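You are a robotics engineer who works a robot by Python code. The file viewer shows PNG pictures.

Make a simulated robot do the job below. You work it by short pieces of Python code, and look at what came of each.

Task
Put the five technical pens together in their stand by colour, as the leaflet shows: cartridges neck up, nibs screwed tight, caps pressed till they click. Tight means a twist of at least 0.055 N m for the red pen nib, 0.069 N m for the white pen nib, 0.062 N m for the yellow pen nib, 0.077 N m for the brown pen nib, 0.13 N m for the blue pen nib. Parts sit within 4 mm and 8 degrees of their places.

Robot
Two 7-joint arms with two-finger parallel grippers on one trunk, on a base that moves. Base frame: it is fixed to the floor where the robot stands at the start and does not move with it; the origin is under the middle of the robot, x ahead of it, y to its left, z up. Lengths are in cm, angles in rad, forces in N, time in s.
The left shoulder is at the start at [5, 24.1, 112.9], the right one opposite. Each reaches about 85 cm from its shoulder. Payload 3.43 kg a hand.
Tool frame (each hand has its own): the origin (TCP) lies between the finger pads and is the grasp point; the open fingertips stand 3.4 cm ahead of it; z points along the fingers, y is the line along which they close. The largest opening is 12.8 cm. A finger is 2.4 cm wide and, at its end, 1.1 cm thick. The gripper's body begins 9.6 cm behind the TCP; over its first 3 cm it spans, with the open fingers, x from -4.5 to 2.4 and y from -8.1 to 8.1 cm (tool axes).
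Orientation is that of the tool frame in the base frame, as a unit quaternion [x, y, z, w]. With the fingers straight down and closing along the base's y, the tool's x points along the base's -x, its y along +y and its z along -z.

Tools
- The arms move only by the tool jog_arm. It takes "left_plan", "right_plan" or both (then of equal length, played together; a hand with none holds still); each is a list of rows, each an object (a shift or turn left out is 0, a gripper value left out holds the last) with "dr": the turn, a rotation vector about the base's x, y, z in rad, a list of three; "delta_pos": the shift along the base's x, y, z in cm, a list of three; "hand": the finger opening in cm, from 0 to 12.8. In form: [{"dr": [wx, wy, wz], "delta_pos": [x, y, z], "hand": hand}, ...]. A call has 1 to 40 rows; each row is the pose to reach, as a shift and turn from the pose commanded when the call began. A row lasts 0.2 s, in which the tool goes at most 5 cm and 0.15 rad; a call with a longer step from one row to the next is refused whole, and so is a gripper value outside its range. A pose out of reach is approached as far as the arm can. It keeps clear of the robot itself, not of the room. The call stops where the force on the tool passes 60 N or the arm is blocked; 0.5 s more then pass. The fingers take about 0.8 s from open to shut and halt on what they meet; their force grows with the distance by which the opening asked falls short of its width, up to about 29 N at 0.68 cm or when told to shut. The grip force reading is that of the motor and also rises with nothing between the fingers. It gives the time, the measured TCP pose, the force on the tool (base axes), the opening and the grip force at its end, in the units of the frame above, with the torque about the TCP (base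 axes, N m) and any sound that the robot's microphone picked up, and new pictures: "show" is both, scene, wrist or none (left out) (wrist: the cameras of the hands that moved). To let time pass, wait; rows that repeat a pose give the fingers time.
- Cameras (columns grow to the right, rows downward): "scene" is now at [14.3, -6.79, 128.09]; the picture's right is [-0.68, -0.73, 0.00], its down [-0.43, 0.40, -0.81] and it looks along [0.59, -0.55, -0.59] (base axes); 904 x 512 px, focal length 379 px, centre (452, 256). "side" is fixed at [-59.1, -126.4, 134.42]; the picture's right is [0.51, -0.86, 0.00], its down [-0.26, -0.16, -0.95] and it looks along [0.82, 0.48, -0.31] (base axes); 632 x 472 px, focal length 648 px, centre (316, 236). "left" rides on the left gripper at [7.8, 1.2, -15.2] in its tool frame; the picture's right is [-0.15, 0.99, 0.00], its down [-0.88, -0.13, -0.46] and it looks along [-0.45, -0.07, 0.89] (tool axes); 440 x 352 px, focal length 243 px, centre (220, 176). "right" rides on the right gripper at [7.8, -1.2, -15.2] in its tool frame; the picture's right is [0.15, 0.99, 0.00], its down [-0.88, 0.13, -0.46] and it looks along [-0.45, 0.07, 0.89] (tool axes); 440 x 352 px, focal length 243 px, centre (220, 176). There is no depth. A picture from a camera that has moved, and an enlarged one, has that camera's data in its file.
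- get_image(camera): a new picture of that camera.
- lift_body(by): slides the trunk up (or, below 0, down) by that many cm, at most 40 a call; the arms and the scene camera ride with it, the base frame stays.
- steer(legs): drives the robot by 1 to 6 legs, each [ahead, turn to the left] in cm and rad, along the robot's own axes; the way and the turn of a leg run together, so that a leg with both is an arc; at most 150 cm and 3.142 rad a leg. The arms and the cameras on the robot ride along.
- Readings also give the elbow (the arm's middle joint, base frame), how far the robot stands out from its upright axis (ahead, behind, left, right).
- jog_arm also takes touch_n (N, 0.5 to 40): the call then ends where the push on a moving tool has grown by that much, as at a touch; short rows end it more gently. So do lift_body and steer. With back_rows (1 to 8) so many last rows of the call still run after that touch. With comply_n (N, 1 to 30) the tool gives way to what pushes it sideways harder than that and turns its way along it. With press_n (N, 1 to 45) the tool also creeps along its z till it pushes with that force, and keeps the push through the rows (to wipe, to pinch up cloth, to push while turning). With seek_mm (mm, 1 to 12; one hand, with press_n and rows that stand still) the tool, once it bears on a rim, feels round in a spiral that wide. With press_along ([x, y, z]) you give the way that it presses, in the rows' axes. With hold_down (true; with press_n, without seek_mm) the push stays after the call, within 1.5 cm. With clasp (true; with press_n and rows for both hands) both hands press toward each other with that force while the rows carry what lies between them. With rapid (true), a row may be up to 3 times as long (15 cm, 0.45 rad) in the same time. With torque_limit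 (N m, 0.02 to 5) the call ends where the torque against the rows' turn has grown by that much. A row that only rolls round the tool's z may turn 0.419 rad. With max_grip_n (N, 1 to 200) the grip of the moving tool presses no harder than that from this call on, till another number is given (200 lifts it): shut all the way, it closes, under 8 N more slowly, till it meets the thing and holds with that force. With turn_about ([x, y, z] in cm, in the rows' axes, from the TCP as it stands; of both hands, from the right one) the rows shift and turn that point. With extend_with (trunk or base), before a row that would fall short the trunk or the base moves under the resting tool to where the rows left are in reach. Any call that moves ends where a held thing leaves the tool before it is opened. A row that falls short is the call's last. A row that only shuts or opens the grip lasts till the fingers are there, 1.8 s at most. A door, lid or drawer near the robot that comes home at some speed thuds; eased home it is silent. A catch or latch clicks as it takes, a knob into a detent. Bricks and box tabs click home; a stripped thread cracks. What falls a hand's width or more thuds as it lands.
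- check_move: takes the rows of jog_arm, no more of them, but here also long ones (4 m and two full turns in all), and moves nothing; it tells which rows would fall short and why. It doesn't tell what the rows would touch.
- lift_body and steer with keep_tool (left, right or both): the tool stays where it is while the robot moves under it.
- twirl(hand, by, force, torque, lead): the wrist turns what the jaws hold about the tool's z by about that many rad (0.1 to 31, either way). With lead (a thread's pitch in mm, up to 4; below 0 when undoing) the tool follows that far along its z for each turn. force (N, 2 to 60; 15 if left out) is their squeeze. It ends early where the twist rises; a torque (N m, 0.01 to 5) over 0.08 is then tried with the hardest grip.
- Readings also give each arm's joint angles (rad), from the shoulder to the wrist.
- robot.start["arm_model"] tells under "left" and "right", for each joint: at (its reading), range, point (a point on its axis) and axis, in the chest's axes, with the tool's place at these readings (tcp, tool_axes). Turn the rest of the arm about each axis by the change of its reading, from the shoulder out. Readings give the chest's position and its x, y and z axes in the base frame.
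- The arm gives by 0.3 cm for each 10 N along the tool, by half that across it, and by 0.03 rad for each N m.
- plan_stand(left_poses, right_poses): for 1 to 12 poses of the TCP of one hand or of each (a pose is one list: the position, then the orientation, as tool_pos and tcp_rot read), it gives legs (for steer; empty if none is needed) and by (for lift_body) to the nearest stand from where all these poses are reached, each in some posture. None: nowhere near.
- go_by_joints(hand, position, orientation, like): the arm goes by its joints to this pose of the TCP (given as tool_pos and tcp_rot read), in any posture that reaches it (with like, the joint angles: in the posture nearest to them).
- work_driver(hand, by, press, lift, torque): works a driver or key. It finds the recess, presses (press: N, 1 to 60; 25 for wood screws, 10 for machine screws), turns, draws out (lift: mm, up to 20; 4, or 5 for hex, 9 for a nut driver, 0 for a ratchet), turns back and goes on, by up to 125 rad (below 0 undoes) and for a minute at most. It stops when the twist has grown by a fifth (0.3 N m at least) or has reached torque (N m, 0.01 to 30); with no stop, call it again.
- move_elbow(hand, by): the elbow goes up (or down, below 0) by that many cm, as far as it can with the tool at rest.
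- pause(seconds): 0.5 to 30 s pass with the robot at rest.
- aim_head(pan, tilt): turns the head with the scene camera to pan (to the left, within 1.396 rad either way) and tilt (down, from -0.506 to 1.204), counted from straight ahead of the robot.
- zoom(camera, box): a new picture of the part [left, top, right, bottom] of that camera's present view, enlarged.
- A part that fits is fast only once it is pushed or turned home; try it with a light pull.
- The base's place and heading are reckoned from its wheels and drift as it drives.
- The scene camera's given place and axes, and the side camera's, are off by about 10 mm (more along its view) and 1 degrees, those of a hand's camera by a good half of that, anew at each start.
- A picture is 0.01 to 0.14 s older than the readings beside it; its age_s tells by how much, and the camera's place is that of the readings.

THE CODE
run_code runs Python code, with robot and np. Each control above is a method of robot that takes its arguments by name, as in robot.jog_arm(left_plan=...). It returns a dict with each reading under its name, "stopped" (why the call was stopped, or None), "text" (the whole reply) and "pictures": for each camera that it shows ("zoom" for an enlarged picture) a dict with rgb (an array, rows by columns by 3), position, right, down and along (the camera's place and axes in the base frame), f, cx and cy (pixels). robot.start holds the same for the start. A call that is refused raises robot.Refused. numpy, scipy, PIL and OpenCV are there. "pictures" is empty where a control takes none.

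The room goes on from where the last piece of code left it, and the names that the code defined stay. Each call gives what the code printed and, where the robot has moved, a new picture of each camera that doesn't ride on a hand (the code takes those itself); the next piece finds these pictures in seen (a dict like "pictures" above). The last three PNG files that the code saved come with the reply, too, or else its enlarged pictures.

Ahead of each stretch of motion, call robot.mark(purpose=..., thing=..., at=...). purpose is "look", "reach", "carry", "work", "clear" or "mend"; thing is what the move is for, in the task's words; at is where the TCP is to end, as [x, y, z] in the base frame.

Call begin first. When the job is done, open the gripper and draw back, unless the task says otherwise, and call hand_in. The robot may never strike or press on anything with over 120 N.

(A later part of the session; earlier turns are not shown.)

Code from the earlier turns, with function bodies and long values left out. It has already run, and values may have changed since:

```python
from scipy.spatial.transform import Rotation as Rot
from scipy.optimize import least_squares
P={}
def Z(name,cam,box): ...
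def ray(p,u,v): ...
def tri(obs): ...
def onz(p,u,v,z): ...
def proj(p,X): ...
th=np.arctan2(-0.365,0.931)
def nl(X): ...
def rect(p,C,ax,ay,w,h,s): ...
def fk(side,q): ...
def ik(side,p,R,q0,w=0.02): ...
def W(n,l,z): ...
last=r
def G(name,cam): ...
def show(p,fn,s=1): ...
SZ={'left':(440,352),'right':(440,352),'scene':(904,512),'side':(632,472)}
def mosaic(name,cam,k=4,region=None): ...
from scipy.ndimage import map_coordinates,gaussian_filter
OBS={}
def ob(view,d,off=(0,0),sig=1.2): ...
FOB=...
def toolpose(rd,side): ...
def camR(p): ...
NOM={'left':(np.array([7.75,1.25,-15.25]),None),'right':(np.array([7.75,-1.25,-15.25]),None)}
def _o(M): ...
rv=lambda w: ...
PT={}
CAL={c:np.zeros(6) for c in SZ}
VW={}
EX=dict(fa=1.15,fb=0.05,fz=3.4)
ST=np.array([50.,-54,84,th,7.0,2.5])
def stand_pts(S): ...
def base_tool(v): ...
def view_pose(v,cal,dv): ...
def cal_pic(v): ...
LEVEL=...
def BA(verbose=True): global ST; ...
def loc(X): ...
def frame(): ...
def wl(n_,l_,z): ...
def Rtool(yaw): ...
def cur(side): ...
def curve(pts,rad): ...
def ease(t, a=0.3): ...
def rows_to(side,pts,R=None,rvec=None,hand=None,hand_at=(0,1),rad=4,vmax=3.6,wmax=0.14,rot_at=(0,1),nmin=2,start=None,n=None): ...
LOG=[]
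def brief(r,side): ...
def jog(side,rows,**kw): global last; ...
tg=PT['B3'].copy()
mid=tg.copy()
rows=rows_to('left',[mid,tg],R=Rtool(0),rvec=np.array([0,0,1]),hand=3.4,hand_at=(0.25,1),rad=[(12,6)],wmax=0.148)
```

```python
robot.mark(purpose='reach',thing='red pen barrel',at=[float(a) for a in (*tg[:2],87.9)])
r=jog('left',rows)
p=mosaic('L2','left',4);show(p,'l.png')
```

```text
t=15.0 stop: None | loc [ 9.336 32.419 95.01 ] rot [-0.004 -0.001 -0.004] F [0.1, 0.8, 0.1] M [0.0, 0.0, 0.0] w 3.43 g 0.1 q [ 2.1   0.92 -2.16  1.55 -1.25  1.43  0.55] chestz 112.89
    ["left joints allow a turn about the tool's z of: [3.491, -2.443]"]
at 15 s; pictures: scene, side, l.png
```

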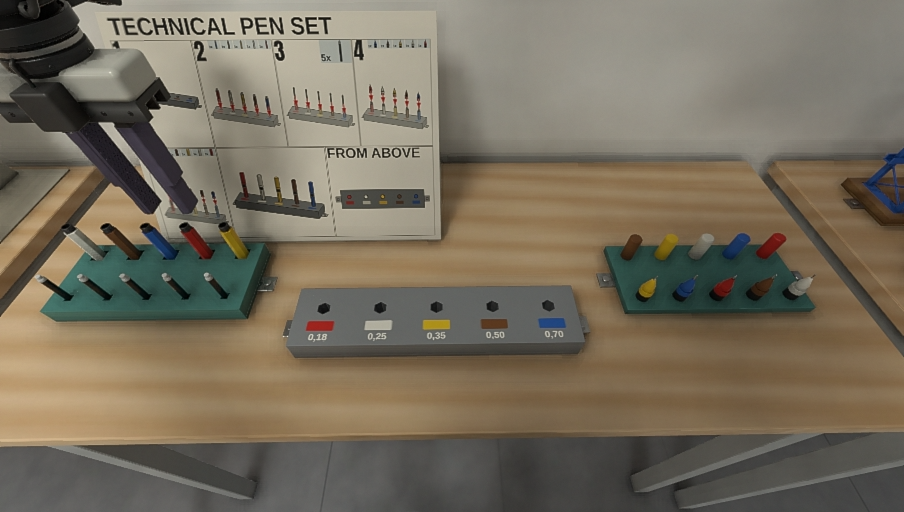

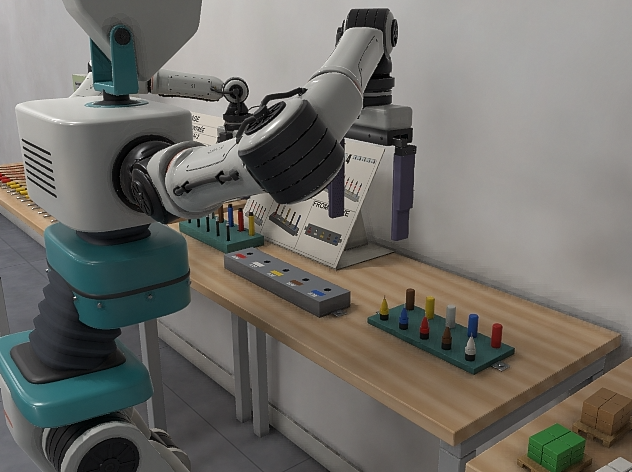

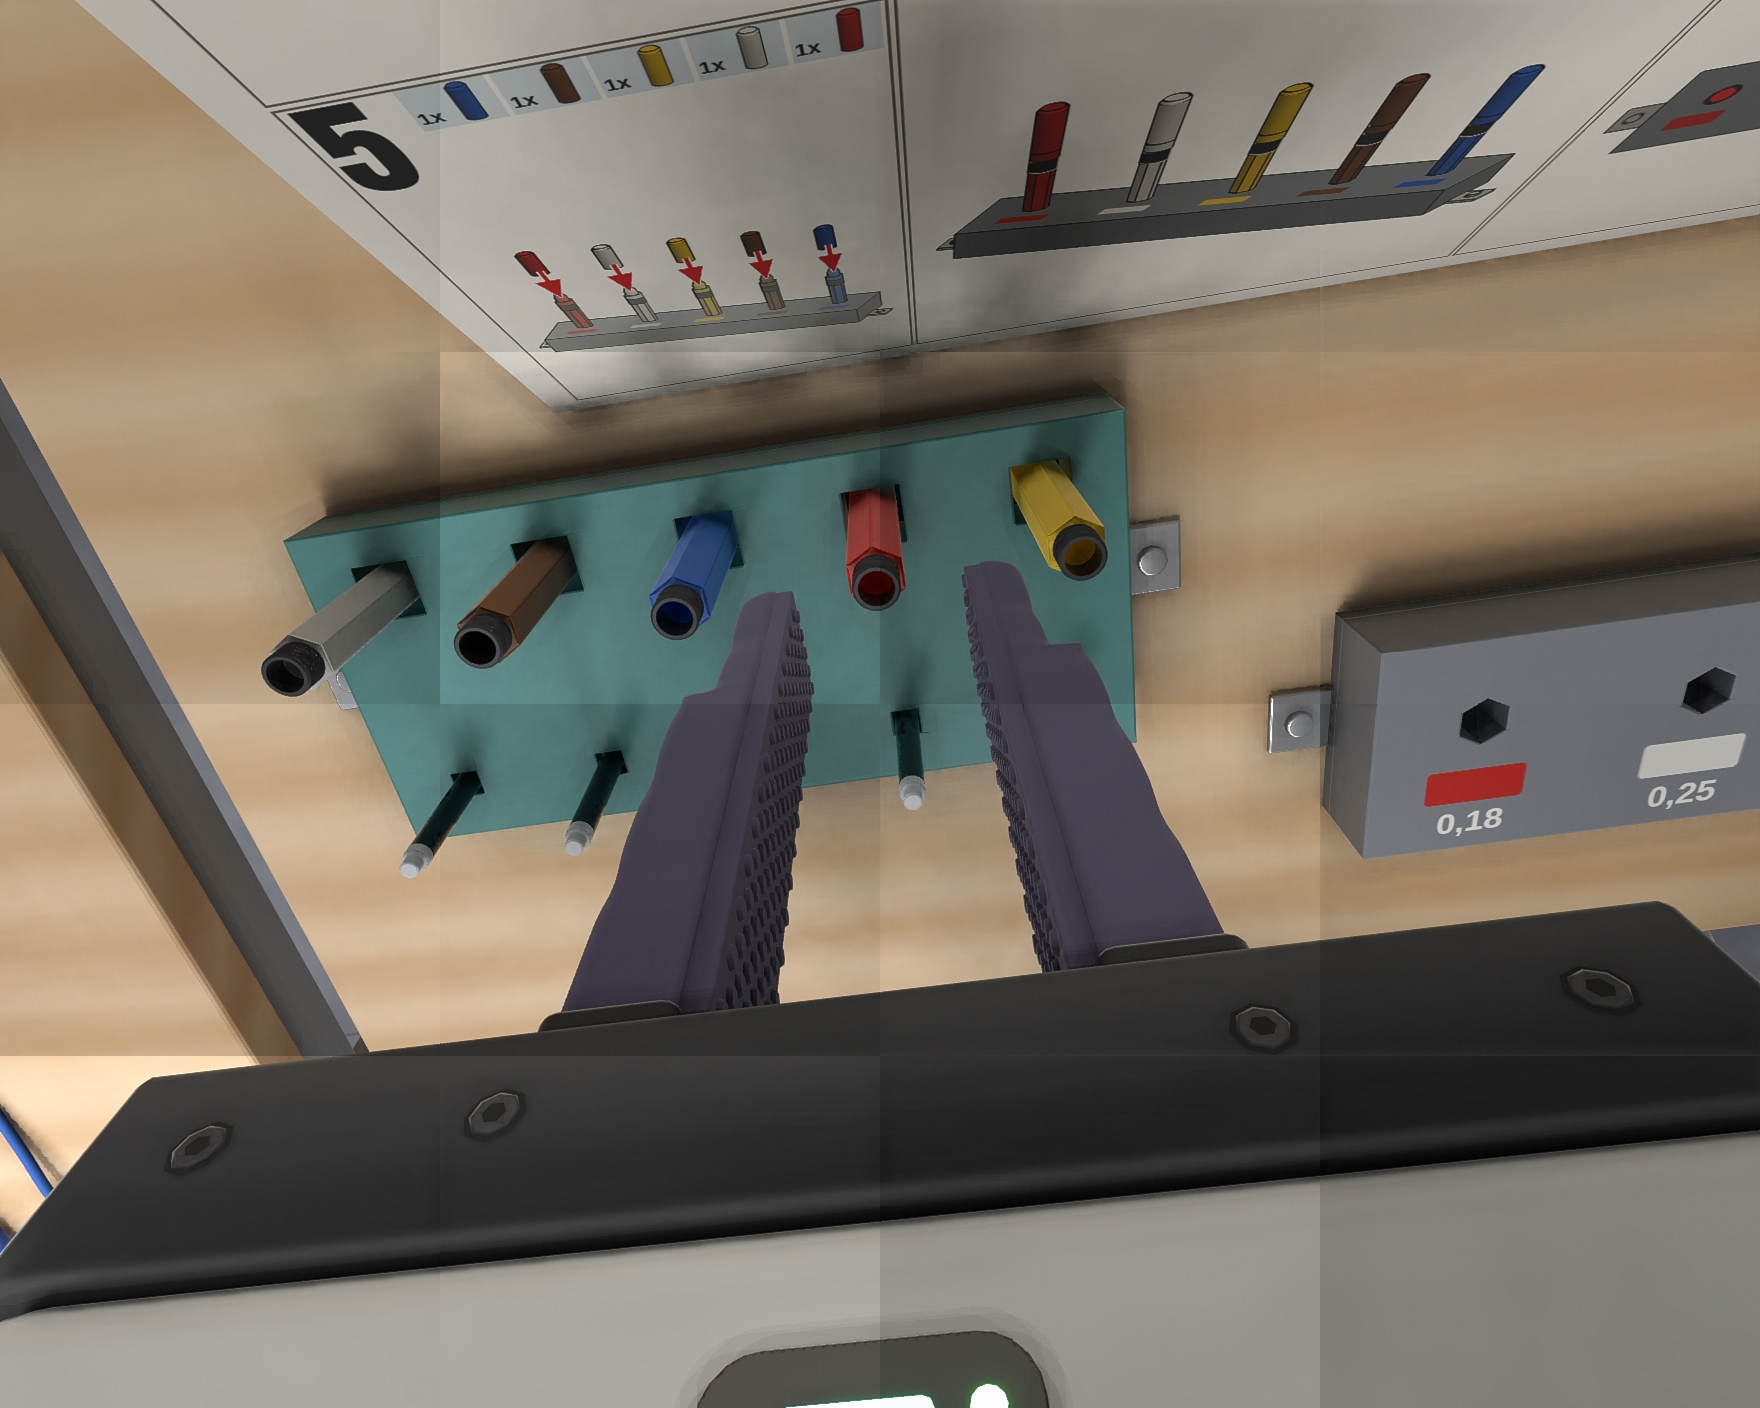

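```python
man=dict(B0=(287.5,676),B1=(479,647),B2=(675,617),B3=(876,587),B4=(1083,556),K0=(409,870),K1=(574,847),K3=(912.5,801),H0=(1484.5,721),H1=(1709,690.5),Lb0=(1475,784.5),Lb1=(1692,756),sFL=(1381,653),sNL=(1364,857),t1FR=(1124,408),t1NR=(1137,741))
c=cal_pic('L2')
for k in man:print(k,proj(c,PT[k])-man[k])
ob('L2',man)
FOB+= [('L2','left',1,-1,(793,592)),('L2','left',1,1,(964,568))]
def projN(p,X):
    d=np.asarray(X)-p['position'];w=d@p['along']
    return np.stack([p['cx']+p['f']*(d@p['right'])/w,p['cy']+p['f']*(d@p['down'])/w],-1)
def poly_outline(V,per=8,trim=0.18):
    X=[];N=[]
    for i in range(len(V)):
        a,b=np.array(V[i]),np.array(V[(i+1)%len(V)]);e=(b-a)/np.linalg.norm(b-a);nr=np.array([e[1],-e[0]])
        if nr@(a+b)<0:nr=-nr
        for t in np.linspace(trim,1-trim,per):X.append(a+(b-a)*t);N.append(nr)
    return np.array(X),np.array(N)
def hexo(af,rot=0):return poly_outline([af/2/np.cos(np.pi/6)*np.array([np.cos(a+rot),np.sin(a+rot)]) for a in np.arange(6)*np.pi/3],6)
def circo(r,a0=0,a1=2*np.pi,m=48):
    a=np.linspace(a0,a1,m,endpoint=False);N=np.c_[np.cos(a),np.sin(a)];return N*r,N
LAB=poly_outline([(.63,1.6),(.63,-1.6),(-.63,-1.6),(-.63,1.6)],10)
def fit_outline(p,C,outl,rad=0.15,sign=0,grow=True,axes=None,it=2,growmax=0.08):
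    """shift a flat outline (n,l coords about C) onto the picture's edges; returns centre px, growth cm, rms px, inlier share"""
    n,l=frame() if axes is None else axes;X2,N2=outl;B=np.c_[n,l].T
    u0=projN(p,C+X2@B);x0,y0=np.maximum(u0.min(0)-40,0).astype(int);x1,y1=(u0.max(0)+40).astype(int)
    im=gaussian_filter(p['rgb'][y0:y1,x0:x1].astype(float),(0.7,0.7,0))
    pxcm=p['f']/((C-p['position'])@p['along']);ds=0.25/pxcm
    sh=np.zeros(2);g=0.
    for rnd in range(it+1):
        R_=rad*1.5+growmax if rnd==0 else max(0.05,2.5/pxcm)
        ss=np.arange(-R_,R_+1e-9,ds)
        Q=(X2+sh+N2*g)[:,None,:]+N2[:,None,:]*ss[None,:,None]
        uv=projN(p,C+Q@B)-[x0,y0]-0.5
        pr=np.stack([map_coordinates(im[...,c],[uv[...,1],uv[...,0]],order=1,mode='nearest') for c in range(3)],-1)
        d=pr[:,4:]-pr[:,:-4];sm=ss[2:-2]
        gm=np.linalg.norm(d,axis=-1) if sign==0 else np.maximum(sign*d.sum(-1),0)
        if rnd==0:
            gs=np.arange(-rad,rad+1e-9,max(ds*2,0.01));gg=np.arange(-growmax,growmax+1e-9,0.02) if grow else np.array([0.])
            A,Bq,Gq=np.meshgrid(gs,gs,gg,indexing='ij');gq=np.sqrt(gm)
            sc=sum(np.interp(A*N2[i,0]+Bq*N2[i,1]+Gq,sm,gq[i]) for i in range(len(X2)))
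            j=np.unravel_index(np.argmax(sc),sc.shape);sh=np.array([A[j],Bq[j]]);g=Gq[j]
        else:
            j=np.argmax(gm,1);pk=gm.max(1);wg=np.maximum(gm-0.6*pk[:,None],0);off=(wg*sm).sum(1)/(wg.sum(1)+1e-9)
            ok=(pk>0.15*np.median(pk))&(j>0)&(j<len(sm)-1)
            M=np.c_[N2,np.ones(len(N2))] if grow else N2
            w=ok*1.
            for _ in range(6):
                s=np.linalg.lstsq(M*w[:,None],off*w,rcond=None)[0];e=(off-M@s)*pxcm;w=ok/np.sqrt(1+(e/0.5)**2)
            sh=sh+s[:2];g+=s[2] if grow else 0
    inl=ok&(np.abs(e)<1)
    Cn=C+sh@B
    return dict(uv=projN(p,Cn),X=Cn,g=g,rms=np.sqrt((e[inl]**2).mean()) if inl.any() else 9,inl=inl.mean())
rep=BA(False)
OUT={'H':(hexo(1.5),1),'Lb':(LAB,0),'B':(circo(0.46),1),'K':(circo(0.27),-1)}
def refine(v,keys=None,pr=True,rad=0.12,minl=0.7):
    c=cal_pic(v)
    for k in (keys or list(OBS[v])):
        t=k.rstrip('0123456789')
        if t not in OUT:continue
        u=proj(c,PT[k]);h,w=c['rgb'].shape[:2]
        if not(20<u[0]<w-20 and 20<u[1]<h-20):continue
        f=fit_outline(c,PT[k],OUT[t][0],sign=OUT[t][1],rad=rad)
        old=OBS.get(v,{}).get(k)
        good=f['inl']>=minl
        if pr:print(v,k,f['uv'],'d',(f['uv']-old[:2]) if old else f['uv']-u,'g %.3f rms %.2f inl %.2f'%(f['g'],f['rms'],f['inl']),'' if good else 'REJ')
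        if good:OBS.setdefault(v,{})[k]=(*f['uv'],0.4 if t in('H','Lb') else 0.7)
for v in ['L1','R1','S1','L2']:refine(v)
rep=BA()
```

```text
B0 [ 18.611 -11.141]
B1 [ 14.591 -13.164]
B2 [ 15.055 -13.178]
B3 [ 14.903 -14.28 ]
B4 [ 15.804 -11.38 ]
K0 [ 13.511 -12.343]
K1 [ 11.14  -11.763]
K3 [ 11.605 -12.475]
H0 [ 10.308 -11.909]
H1 [ 12.372 -12.361]
Lb0 [  9.851 -11.616]
Lb1 [ 11.399 -12.14 ]
sFL [ 11.444 -12.424]
sNL [ 8.741 -8.897]
t1FR [ 11.673 -12.339]
t1NR [10.073 -8.742]
L1 H0 [1307.566  406.224] d [0.566 0.724] g -0.017 rms 0.11 inl 1.00 
L1 H1 [1161.28   433.374] d [0.28  0.874] g -0.013 rms 0.12 inl 1.00 
L1 H2 [1018.252  459.822] d [0.252 0.822] g -0.012 rms 0.11 inl 1.00 
L1 H3 [878.352 485.639] d [0.352 0.639] g -0.013 rms 0.10 inl 1.00 
L1 H4 [741.266 510.888] d [0.266 0.388] g -0.011 rms 0.10 inl 1.00 
L1 Lb0 [1308.178  353.719] d [0.178 0.219] g 0.012 rms 0.08 inl 1.00 
L1 Lb1 [1158.521  381.917] d [0.021 0.417] g 0.017 rms 0.16 inl 1.00 
L1 Lb2 [1011.977  409.558] d [-0.023  0.058] g 0.022 rms 0.05 inl 1.00 
L1 Lb3 [868.891 436.55 ] d [-0.109  0.05 ] g 0.014 rms 0.13 inl 1.00 
L1 Lb4 [728.703 462.992] d [ 0.203 -0.008] g 0.015 rms 0.09 inl 1.00 
L1 B4 [1641.666  578.929] d [3.666 3.929] g 0.016 rms 0.48 inl 0.77 
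L1 K4 [1649.873  422.764] d [0.873 0.764] g 0.006 rms 0.27 inl 0.98 
R1 H3 [1485.628  784.379] d [-0.372  0.379] g -0.016 rms 0.18 inl 1.00 
R1 H2 [1616.443  796.111] d [-0.057  0.611] g -0.014 rms 0.13 inl 1.00 
R1 Lb3 [1504.134  742.354] d [ 0.134 -0.146] g 0.011 rms 0.21 inl 1.00 
R1 Lb2 [1637.859  754.593] d [-0.141  0.093] g 0.017 rms 0.13 inl 1.00 
S1 H0 [1295.195 1232.458] d [ 0.195 -0.042] g -0.012 rms 0.14 inl 1.00 
S1 H1 [1520.991 1229.611] d [-0.009  0.111] g -0.011 rms 0.13 inl 1.00 
S1 H2 [1746.106 1226.943] d [ 0.606 -0.057] g -0.012 rms 0.11 inl 1.00 
S1 Lb0 [1279.517 1303.168] d [0.517 0.168] g 0.012 rms 0.15 inl 1.00 
S1 Lb1 [1513.122 1300.154] d [0.622 0.154] g 0.014 rms 0.24 inl 1.00 
S1 Lb2 [1745.612 1297.144] d [0.112 0.144] g 0.020 rms 0.12 inl 1.00 
S1 B0 [260.225 904.283] d [-2.775 -1.717] g -0.001 rms 0.33 inl 0.98 
S1 B1 [416.821 902.863] d [-3.179 -0.137] g 0.034 rms 0.45 inl 0.77 
S1 B2 [574.246 901.298] d [-3.754  0.298] g 0.031 rms 0.38 inl 0.75 
S1 B3 [731.382 899.603] d [-3.618  0.603] g 0.030 rms 0.36 inl 0.73 
S1 B4 [889.035 897.541] d [-1.965 -0.459] g 0.017 rms 0.46 inl 0.77 
S1 K0 [ 146.48  1105.506] d [-1.52   1.506] g 0.013 rms 0.59 inl 0.81 
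S1 K1 [ 316.51  1103.064] d [-0.49   1.064] g 0.022 rms 0.59 inl 0.94 
S1 K2 [ 485.974 1101.132] d [-1.026  1.132] g 0.023 rms 0.59 inl 0.96 
S1 K3 [ 654.942 1099.185] d [-1.058  1.185] g 0.021 rms 0.55 inl 0.96 
S1 K4 [ 823.352 1097.268] d [-1.648  0.268] g 0.016 rms 0.47 inl 0.96 
S1 H3 [1970.275 1224.197] d [-0.225  0.197] g -0.011 rms 0.13 inl 1.00 
S1 H4 [2193.713 1221.47 ] d [-0.287 -0.53 ] g -0.011 rms 0.09 inl 1.00 
S1 Lb3 [1977.267 1294.156] d [-0.233  0.156] g 0.012 rms 0.23 inl 1.00 
S1 Lb4 [2208.355 1291.172] d [-0.145  0.172] g 0.012 rms 0.23 inl 1.00 
L2 B0 [285.04  676.487] d [-2.46   0.487] g -0.005 rms 0.10 inl 1.00 
L2 B1 [477.548 647.942] d [-1.452  0.942] g -0.007 rms 0.07 inl 1.00 
L2 B2 [674.628 618.691] d [-0.372  1.691] g -0.006 rms 0.07 inl 1.00 
L2 B3 [876.512 588.734] d [0.512 1.734] g -0.006 rms 0.08 inl 1.00 
L2 B4 [1083.337  558.192] d [0.337 2.192] g -0.008 rms 0.14 inl 1.00 
L2 K0 [409.191 870.919] d [0.191 0.919] g -0.011 rms 0.47 inl 0.96 
L2 K1 [573.705 848.713] d [-0.295  1.713] g -0.017 rms 0.43 inl 0.90 
L2 K3 [912.97 802.78] d [0.47 1.78] g -0.019 rms 0.34 inl 1.00 
L2 H0 [1484.415  721.583] d [-0.085  0.583] g -0.011 rms 0.19 inl 1.00 
L2 H1 [1708.878  690.913] d [-0.122  0.413] g -0.017 rms 0.17 inl 0.94 
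L2 Lb0 [1474.951  784.907] d [-0.049  0.407] g 0.014 rms 0.10 inl 1.00 
L2 Lb1 [1691.118  756.283] d [-0.882  0.283] g 0.015 rms 0.16 inl 1.00 
left [ 0.348 -0.368 -0.491] [-3.767  9.456  4.55 ] sd [0.068 0.032 0.112] [1.915 1.157 1.593]
right [-0.236  0.481 -0.861] [10.667  5.73  10.162] sd [0.074 0.047 0.128] [3.168 1.714 1.587]
scene [ 0.249 -0.367  1.855] [ -3.599 -10.408 -15.439] sd [0.065 0.14  0.109] [2.575 1.379 1.573]
side [-0.124  0.799  0.594] [-2.891 -3.847  8.373] sd [0.334 0.348 0.281] [2.408 2.259 2.893]
stand [ 49.964 -53.702  83.301  -0.358   7.012   2.447] sd [0.039 0.03  0.123 0.002 0.007 0.007] F [1.169 0.096 3.406]
L1 26 rms 0.78 worst t1NR [-0.005  3.024] [-0.008  0.013  0.029] [-0.218  0.074 -0.223]
R1 19 rms 0.62 worst t2FL [-1.481 -0.165] [ 0.005  0.001 -0.009] [ 0.058  0.06  -0.053]
S1 40 rms 0.38 worst sNL [ 0.803 -1.394] [ 0.001 -0.    -0.001] [0.001 0.008 0.038]
D0a 22 rms 0.67 worst K0 [-0.301 -1.546] [ 0. -0. -0.] [ 0. -0.  0.]
D0b 13 rms 0.81 worst t2NR [ 1.464 -1.475] [-0. -0.  0.] [ 0. -0.  0.]
L2 16 rms 0.47 worst sNL [-0.539  1.776] [ 0.002 -0.014 -0.017] [-0.213  0.071  0.489]
FL1 4 rms 1.99 worst ('left', -1, -1) [ 2.311 -3.879]  
FR1 4 rms 0.85 worst ('right', -1, 1) [0.797 1.21 ]  
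FL2 2 rms 0.86 worst ('left', 1, -1) [-1.296  1.029]
at 15 s; pictures: none, as the robot has not moved
```

```python
import inspect
_src_ok=True
_old_ls=least_squares
def least_squares(f,x0,**kw):
    if kw.get('loss')=='soft_l1' and len(x0)>40:   # the hole pitch is a round 7 cm
        return _old_ls(lambda x:np.r_[f(x),(x[28]-7.0)/0.005],x0,**kw)
    return _old_ls(f,x0,**kw)
rep=BA()
for k in ['B0','B1','B2','B3','B4','K0','K3','t1NR']:print(k,PT[k],loc(PT[k]))
tg=PT['B3'].copy();tg[2]=PT['B3'][2]-0.3
rows=rows_to('left',[tg],R=Rtool(0),vmax=2.2)
rows.append(dict(rows[-1],hand=0.0))
r=jog('left',rows,max_grip_n=18)
print(loc(tg))
p=mosaic('L3','left',4);show(p,'l.png')
```

```text
left [ 0.348 -0.368 -0.468] [-4.24   9.76   4.349] sd [0.068 0.032 0.111] [1.887 1.142 1.589]
right [-0.23   0.472 -0.821] [9.615 6.28  9.96 ] sd [0.074 0.047 0.125] [3.069 1.665 1.582]
scene [ 0.243 -0.363  1.891] [ -3.203 -10.488 -15.642] sd [0.064 0.14  0.106] [2.561 1.381 1.568]
side [-0.107  0.754  0.67 ] [-3.101 -3.949  8.494] sd [0.334 0.347 0.276] [2.409 2.262 2.896]
stand [ 49.975 -53.699  83.324  -0.358   7.004   2.445] sd [0.039 0.03  0.121 0.002 0.004 0.007] F [1.167 0.089 3.406]
L1 26 rms 0.79 worst t1NR [-0.03   3.027] [-0.007  0.017  0.021] [-0.269  0.122 -0.262]
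R1 19 rms 0.62 worst t2FL [-1.561 -0.249] [ 0.01   0.008 -0.011] [ 0.078  0.039 -0.033]
S1 40 rms 0.38 worst sNL [ 0.776 -1.377] [ 0.001 -0.    -0.001] [0.001 0.007 0.038]
D0a 22 rms 0.66 worst sFR [-0.883 -1.388] [-0. -0.  0.] [-0. -0. -0.]
D0b 13 rms 0.82 worst t2NR [ 1.482 -1.502] [-0. -0.  0.] [ 0.  0. -0.]
L2 16 rms 0.47 worst sNL [-0.519  1.757] [-0.004 -0.026 -0.009] [-0.31   0.144  0.547]
FL1 4 rms 2.04 worst ('left', -1, -1) [ 2.007 -4.017]  
FR1 4 rms 0.95 worst ('right', 1, -1) [-1.744  0.084]  
FL2 2 rms 0.94 worst ('left', 1, -1) [-1.319  0.965]  
B0 [ 75.546 -12.501  88.532] [ 9.52  47.545 88.532]
B1 [ 73.786 -17.176  88.533] [ 9.509 42.55  88.533]
B2 [ 72.028 -21.865  88.532] [ 9.505 37.542 88.532]
B3 [ 70.272 -26.558  88.534] [ 9.504 32.531 88.534]
B4 [ 68.517 -31.259  88.539] [ 9.507 27.513 88.539]
K0 [ 68.96  -10.038  87.326] [ 2.489 47.545 87.326]
K3 [ 63.703 -24.105  87.334] [ 2.492 32.528 87.334]
t1NR [ 59.216 -30.445  82.485] [ 0.51  25.018 82.485]
t=17.6 stop: None | loc [ 9.608 32.419 88.14 ] rot [ 0.004 -0.001  0.002] F [0.1, -0.1, 0.4] M [0.0, 0.02, 0.0] w 1.35 g 18.2 q [ 1.94  0.94 -2.14  1.57 -1.35  1.31  0.58] chestz 113.1
    ["left joints allow a turn about the tool's z of: [3.491, -2.443]"]
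[ 9.504 32.531 88.234]
at 18 s; pictures: scene, side, l.png
```

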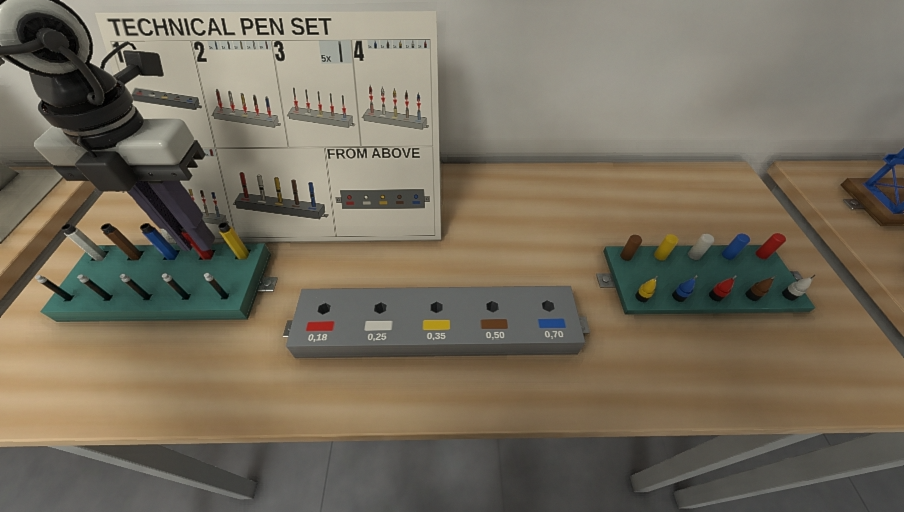

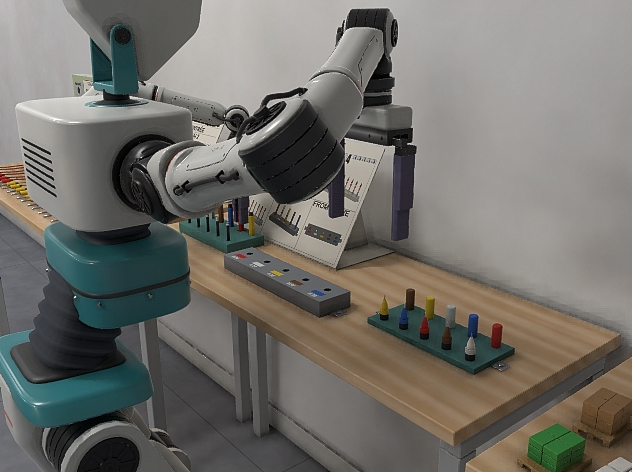

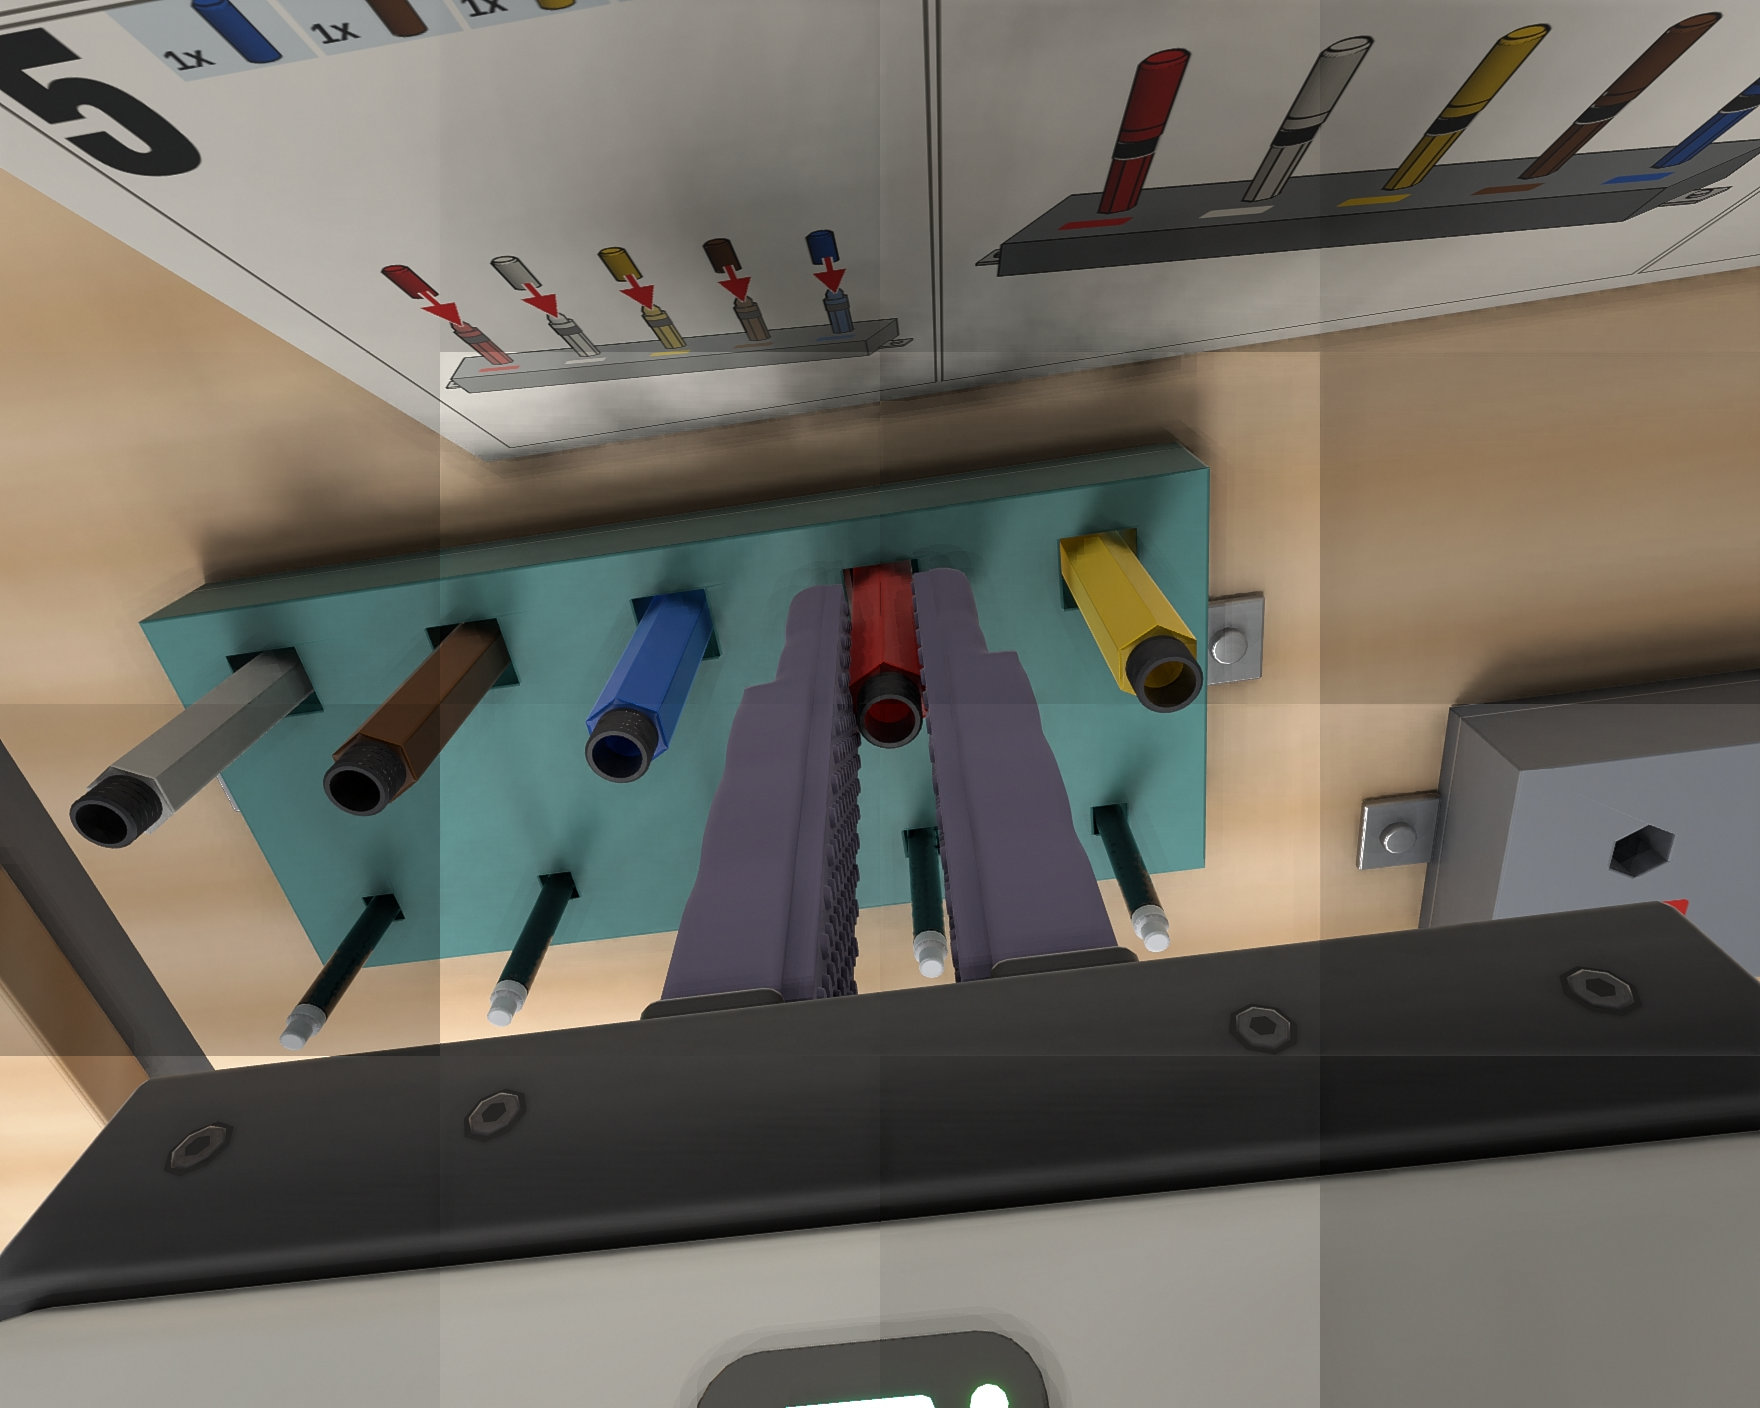

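```python
refine('L3',['B0','B1','B2','B4','K0','K1','K3','K4','H0'])
ob('L3',dict(t1FR=(1209,467),t1NR=(1204,867),sFL=(1520,770)))
rep=BA()
# commanded pose, tracked from here on
CMD={'left':(tg+np.array([0.13,-0.08,0])@np.c_[frame()[0],frame()[1],[0,0,1]].T,rv([0.004,0.001,0.004])@Rtool(0))}
print(loc(CMD['left'][0]))
def tool_est(v):
    p=P[v];t,R=p['bt'] if 'bt' in p else base_tool(v);dv=VW.get(v,np.zeros(6));return t+dv[:3],rv(dv[3:])@R
c=cal_pic('L3');f=fit_outline(c,PT['B3'],circo(0.46),sign=1,rad=0.2);t,R=tool_est('L3')
print(f,'in tool',R.T@(f['X']-t),'tool',loc(t))
def go(side,pts,R=None,extra=None,kw={},**k):
    st=CMD.get(side) or cur(side)
    rows=rows_to(side,pts,R=R,start=st,**k)
    if extra:rows+= [dict(rows[-1],**e) for e in extra]
    r=jog(side,rows,**kw)
    if r['stopped'] is None: CMD[side]=(np.array(pts[-1],float),st[1] if R is None else R)
    else: CMD[side]=cur(side)
    t,Rm=cur(side);print('    meas-cmd',loc(t)-loc(CMD[side][0]),Rot.from_matrix(Rm@CMD[side][1].T).as_rotvec(),'rows',len(rows))
    return r
def atz(X,z):
    X=np.array(X,float).copy();X[2]=z;return X
```

```text
L3 B0 [104.445 826.652] d [-2.889  6.029] g 0.052 rms 0.40 inl 0.52 REJ
L3 B1 [354.971 791.146] d [-5.558  3.107] g -0.006 rms 0.10 inl 1.00 
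L3 B2 [617.28 756.87] d [-5.544  2.993] g -0.006 rms 0.10 inl 1.00 
L3 B4 [1170.013  684.599] d [-5.898  3.017] g -0.005 rms 0.13 inl 1.00 
L3 K0 [ 292.067 1041.51 ] d [-4.601  2.093] g -0.041 rms 0.23 inl 0.71 
L3 K1 [ 499.521 1017.607] d [-4.487  2.036] g -0.046 rms 0.22 inl 0.69 REJ
L3 K3 [931.583 969.352] d [-4.774  3.315] g -0.017 rms 0.41 inl 0.96 
L3 K4 [1157.222  943.463] d [-5.029  3.409] g -0.016 rms 0.37 inl 0.92 
L3 H0 [1641.81   851.746] d [-2.796  2.545] g -0.010 rms 0.21 inl 1.00 
left [ 0.361 -0.359 -0.478] [-4.685  9.801  3.786] sd [0.064 0.032 0.111] [1.709 1.103 1.562]
right [-0.208  0.463 -0.824] [8.598 6.606 9.555] sd [0.071 0.046 0.125] [2.954 1.643 1.57 ]
scene [ 0.235 -0.382  1.868] [ -3.187 -10.83  -16.049] sd [0.065 0.136 0.106] [2.393 1.376 1.555]
side [-0.057  0.721  0.653] [-3.116 -4.385  8.324] sd [0.334 0.345 0.274] [2.382 2.254 2.85 ]
stand [ 49.987 -53.681  83.349  -0.357   7.005   2.446] sd [0.036 0.028 0.119 0.002 0.004 0.007] F [1.167 0.093 3.405]
L1 26 rms 0.80 worst t1NR [0.12  3.014] [-0.005  0.026  0.034] [ 0.016 -0.017 -0.246]
R1 19 rms 0.63 worst t2FL [-1.598 -0.343] [ 0.013  0.009 -0.01 ] [ 0.075  0.031 -0.008]
S1 40 rms 0.39 worst sNL [ 0.811 -1.366] [ 0.001 -0.    -0.001] [0.001 0.007 0.039]
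D0a 22 rms 0.67 worst sFR [-0.89  -1.409] [ 0. -0.  0.] [-0. -0.  0.]
D0b 13 rms 0.82 worst t2NR [ 1.465 -1.522] [ 0.  0. -0.] [ 0. -0. -0.]
L2 16 rms 0.45 worst sNL [-0.534  1.733] [0.    0.012 0.005] [-0.319  0.272  0.51 ]
L3 10 rms 0.27 worst sFL [0.063 0.696] [-0.009 -0.065 -0.026] [ 0.255 -0.236  0.044]
FL1 4 rms 2.18 worst ('left', -1, -1) [ 1.695 -4.177]  
FR1 4 rms 0.96 worst ('right', 1, -1) [-1.771 -0.063]  
FL2 2 rms 1.15 worst ('left', 1, -1) [-1.734  0.973]  
[ 9.647 32.425 88.234]
{'uv': array([890.016, 721.222]), 'X': array([ 70.271, -26.548,  88.557]), 'g': np.float64(-0.0070877859236913015), 'rms': np.float64(0.22484887808486656), 'inl': np.float64(0.9791666666666666)} in tool [-0.123  0.022 -0.398] tool [ 9.635 32.538 88.159]
at 18 s; pictures: none, as the robot has not moved
```

```python
n_,l_=frame()
tg=atz(PT['H0']+0.12*n_,92.6)
robot.mark(purpose='carry',thing='red pen barrel',at=[float(a) for a in atz(tg,88.3)])
r=go('left',[atz(CMD['left'][0],98.5),atz(tg,98.5),tg],R=Rtool(0),rad=[(4,4),(6,4)])
p=mosaic('L4','left',4);show(p,'l.png')
p=mosaic('S4','scene',4,region=[230,130,670,380]);show(p['rgb'][700:1500,900:1900],'s.png')
```

```text
t=20.8 stop: None | loc [-0.121 13.971 92.56 ] rot [0.    0.    0.001] F [0.0, 0.5, -0.3] M [-0.01, -0.01, -0.02] w 1.35 g 17.7 q [ 2.06  0.67 -2.05  1.98 -1.27  1.29  1.21] chestz 112.82
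    ["left joints allow a turn about the tool's z of: [4.189, -1.92]"]
    meas-cmd [-0.241 -0.038 -0.04 ] [0.    0.    0.001] rows 14
at 21 s; pictures: scene, side, l.png, s.png
```

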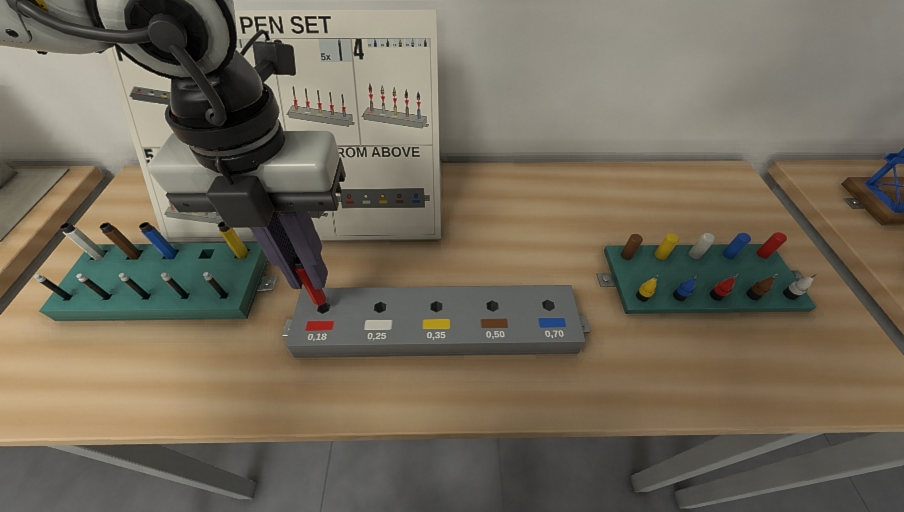

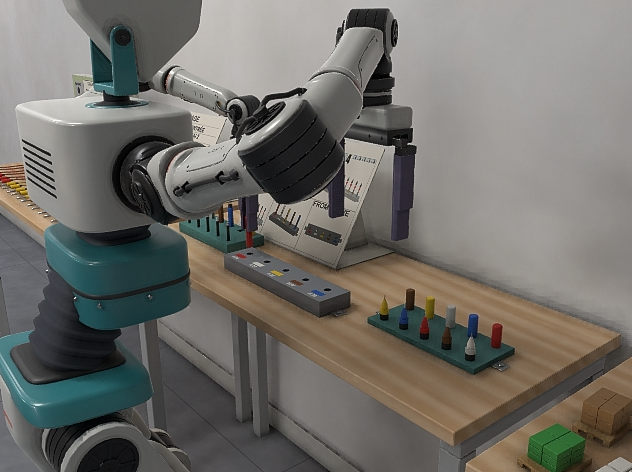

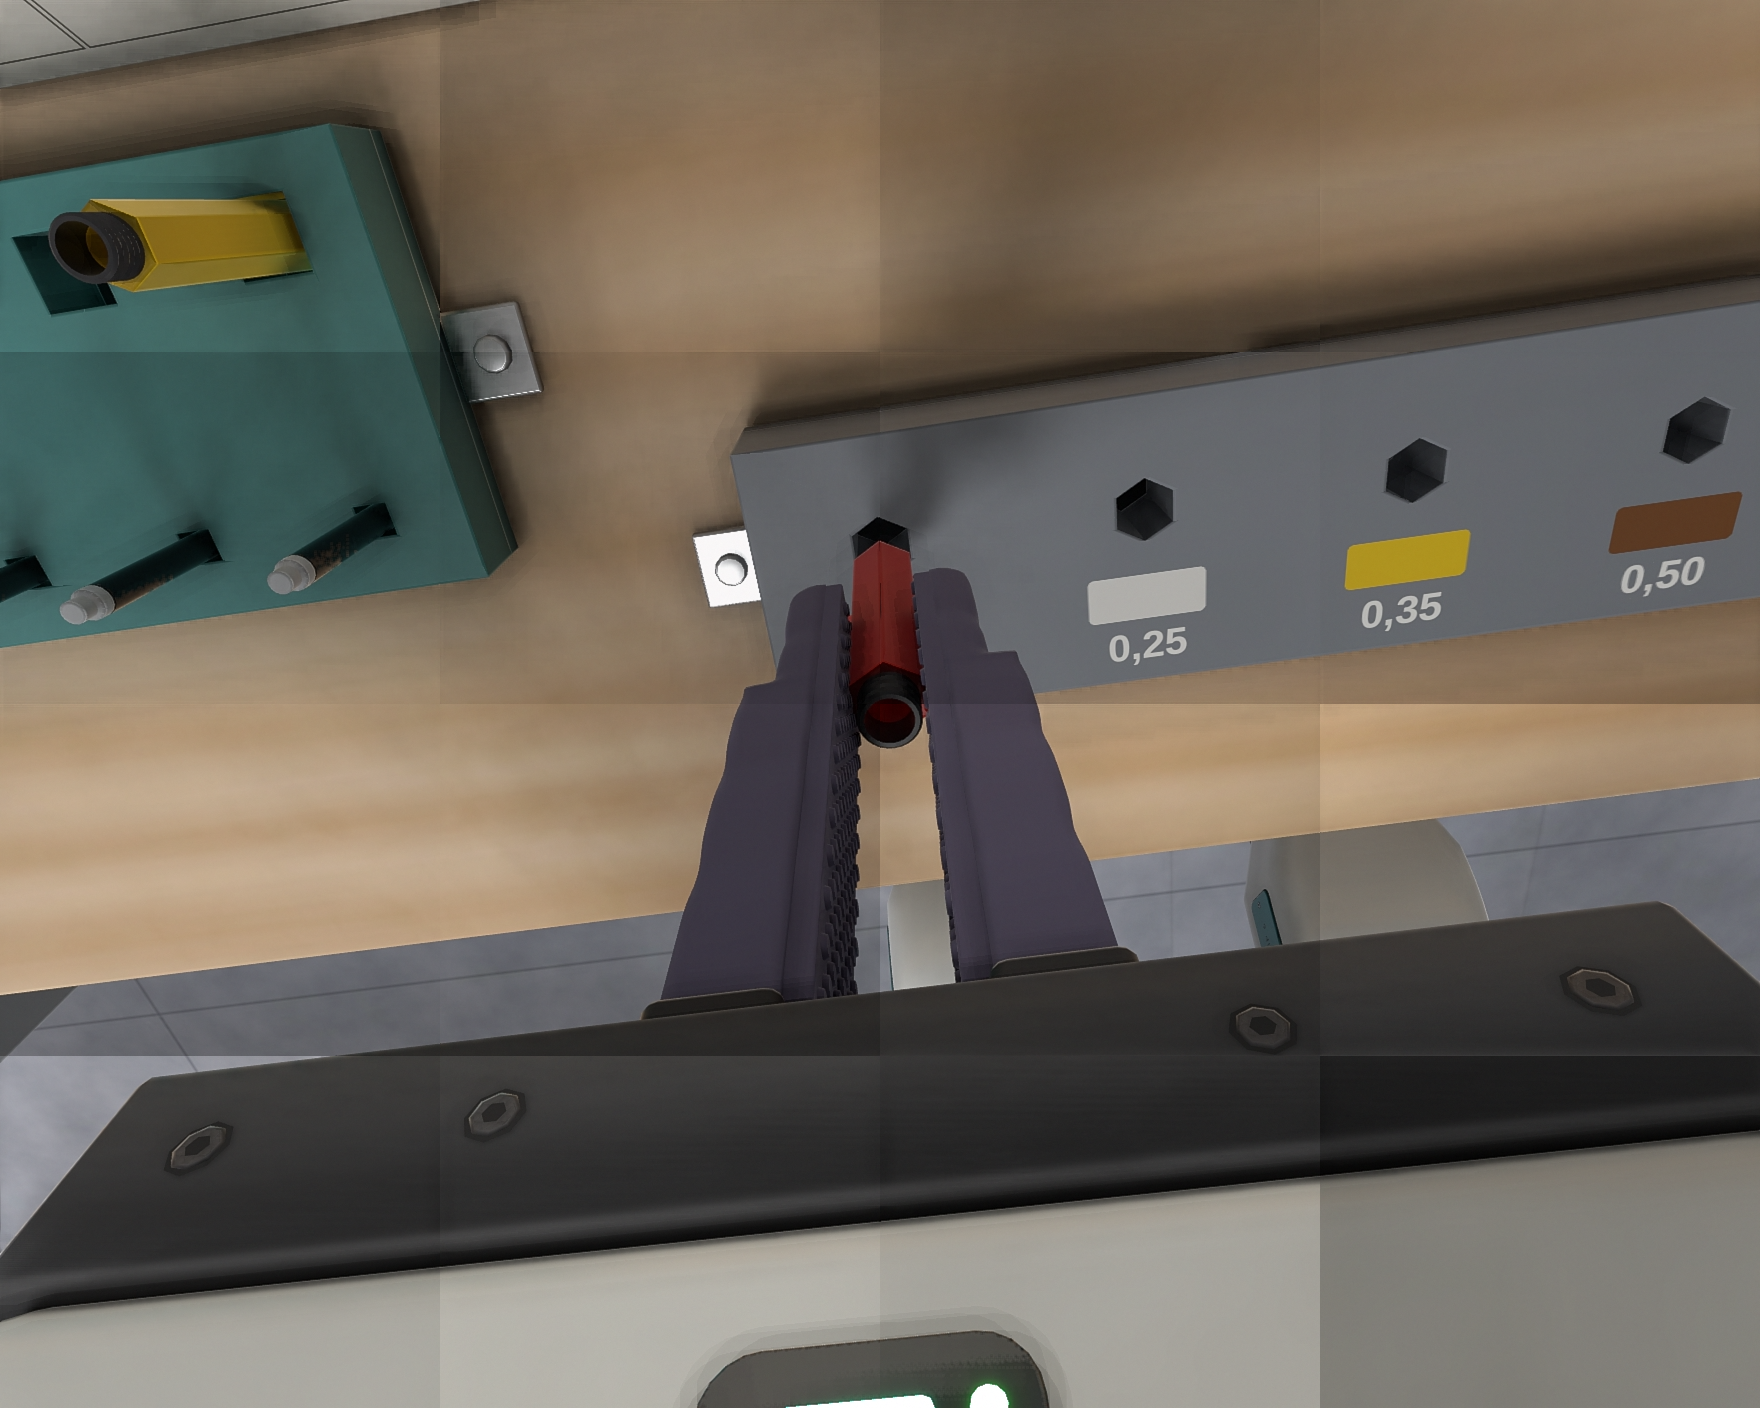

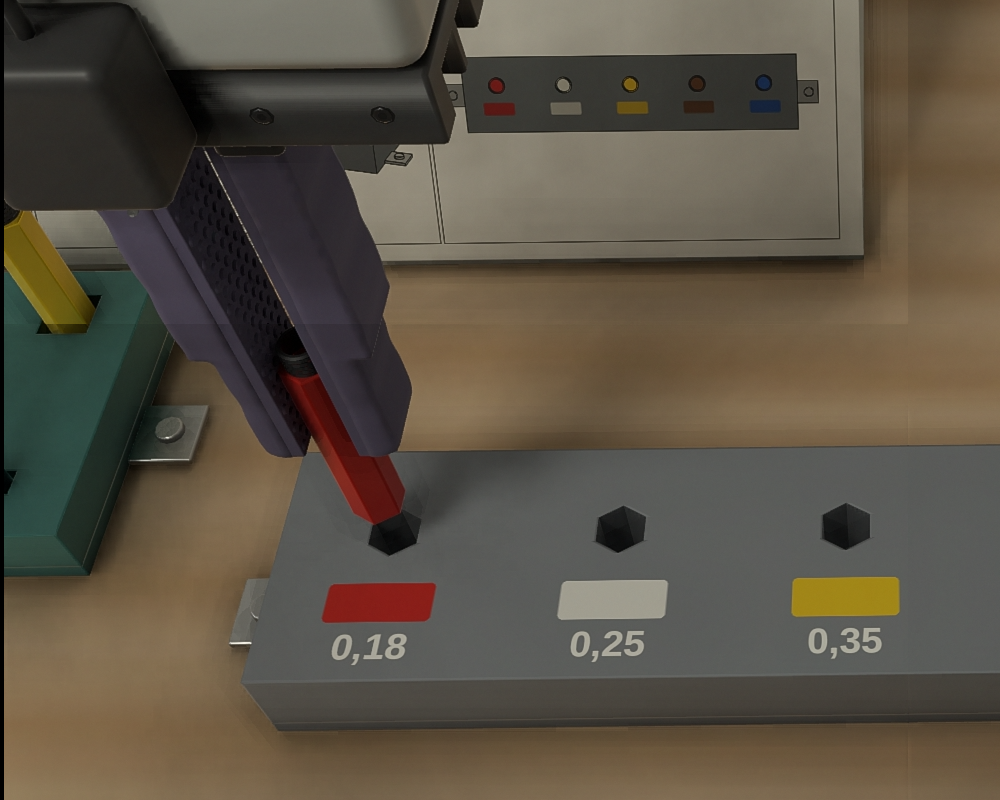

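```python
refine('L4',['H1','H2','H3','Lb1','Lb2','Lb3','B4','K3','K4'],rad=0.25)
ob('L4',dict(sFL=(732,456),t1FR=(330,124),t1NR=(487,575)))
refine('S4',['H1','H2','H3','H4','Lb0','Lb1','Lb2','Lb3','Lb4'],rad=0.25)
rep=BA()
for v in ['L1','L2','L3','L4']:
    t,R=toolpose(P[v]['rd'],'left');t2=P[v]['position']-R@NOM['left'][0]
    print(v,'read',loc(t),'cam',loc(t2),'est',loc(tool_est(v)[0]))
a=Z('z1','left',[200,118,240,150]);b=Z('z2','scene',[295,280,355,314]);c=Z('z3','side',[228,225,278,262])
```

```text
L4 H1 [1144.799  510.123] d [0.107 1.147] g -0.010 rms 0.25 inl 1.00 
L4 H2 [1416.154  471.043] d [0.283 0.971] g -0.011 rms 0.17 inl 1.00 
L4 H3 [1696.346  430.859] d [0.654 0.931] g -0.012 rms 0.14 inl 1.00 
L4 Lb1 [1146.987  596.206] d [0.552 1.004] g 0.015 rms 0.24 inl 1.00 
L4 Lb2 [1406.786  560.295] d [0.634 1.053] g 0.020 rms 0.08 inl 1.00 
L4 Lb3 [1674.609  523.248] d [0.82  1.063] g 0.013 rms 0.21 inl 1.00 
L4 B4 [ 81.602 248.539] d [0.554 2.109] g -0.007 rms 0.15 inl 1.00 
L4 K3 [ 73.434 612.813] d [ 1.976 -0.132] g 0.026 rms 0.37 inl 0.85 
L4 K4 [279.045 583.667] d [-0.634  1.174] g -0.017 rms 0.32 inl 0.94 
S4 H1 [1520.915 1229.072] d [-0.123  0.147] g -0.012 rms 0.15 inl 1.00 
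S4 H2 [1746.166 1226.301] d [-0.029  0.207] g -0.012 rms 0.11 inl 1.00 
S4 H3 [1970.465 1223.582] d [-0.172  0.309] g -0.012 rms 0.09 inl 1.00 
S4 H4 [2194.024 1220.897] d [-0.346  0.436] g -0.012 rms 0.09 inl 1.00 
S4 Lb0 [1279.315 1302.5  ] d [-0.039  0.015] g 0.012 rms 0.15 inl 1.00 
S4 Lb1 [1513.046 1299.513] d [0.29  0.078] g 0.014 rms 0.23 inl 1.00 
S4 Lb2 [1745.669 1296.537] d [0.277 0.142] g 0.018 rms 0.12 inl 1.00 
S4 Lb3 [1977.449 1293.574] d [0.182 0.208] g 0.010 rms 0.24 inl 1.00 
S4 Lb4 [2208.691 1290.624] d [0.308 0.278] g 0.010 rms 0.23 inl 1.00 
left [ 0.357 -0.348 -0.493] [-4.256  9.323  4.165] sd [0.053 0.027 0.098] [1.405 0.87  1.248]
right [-0.21   0.462 -0.848] [9.145 6.641 9.839] sd [0.067 0.046 0.113] [2.599 1.603 1.404]
scene [ 0.209 -0.367  1.844] [ -2.812 -10.32  -15.872] sd [0.055 0.126 0.088] [2.157 1.181 1.231]
side [-0.132  0.723  0.643] [-3.013 -3.906  8.272] sd [0.312 0.34  0.273] [2.363 2.132 2.782]
stand [ 49.977 -53.675  83.362  -0.358   7.005   2.445] sd [0.027 0.023 0.104 0.001 0.004 0.005] F [1.168 0.097 3.405]
L1 26 rms 0.83 worst t1NR [0.356 3.518] [-0.003  0.028  0.043] [ 0.077 -0.125 -0.154]
R1 19 rms 0.63 worst t2FL [-1.591 -0.256] [ 0.011  0.01  -0.009] [ 0.085  0.035 -0.023]
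S1 40 rms 0.39 worst sNL [ 0.782 -1.381] [ 0.    -0.004 -0.003] [ 0.132  0.017 -0.053]
D0a 22 rms 0.67 worst sFR [-0.881 -1.364] [ 0.  0. -0.] [0. 0. 0.]
D0b 13 rms 0.81 worst t2NR [ 1.482 -1.504] [ 0. -0. -0.] [-0.  0. -0.]
L2 16 rms 0.50 worst sNL [-0.537  1.776] [-0.007  0.011  0.007] [-0.481  0.384  0.506]
L3 10 rms 0.40 worst sFL [0.721 1.069] [-0.014 -0.065 -0.025] [ 0.022 -0.185  0.022]
L4 12 rms 0.68 worst sFL [-2.471 -0.453] [ 0.012 -0.001 -0.008] [ 0.442 -0.257 -0.085]
S4 9 rms 0.16 worst H4 [ 0.35  -0.121] [0.001 0.003 0.002] [-0.133 -0.01   0.092]
FL1 4 rms 2.12 worst ('left', -1, -1) [ 1.661 -4.011]  
FR1 4 rms 0.90 worst ('right', 1, -1) [-1.693  0.06 ]  
FL2 2 rms 1.26 worst ('left', 1, -1) [-2.016  1.055]  
L1 read [ -4.343  -6.337 115.46 ] cam [ -4.298  -6.266 115.496] est [ -4.327  -6.273 115.524]
L2 read [ 9.596 32.226 95.01 ] cam [ 9.735 32.513 94.985] est [ 9.64  32.376 95.012]
L3 read [ 9.619 32.394 88.14 ] cam [ 9.637 32.809 88.221] est [ 9.628 32.538 88.16 ]
L4 read [-0.116 13.969 92.56 ] cam [ 0.188 14.074 92.7  ] est [ 0.048 14.019 92.621]
at 21 s; pictures: 150_zoom.png, 151_zoom.png, 152_zoom.png
```

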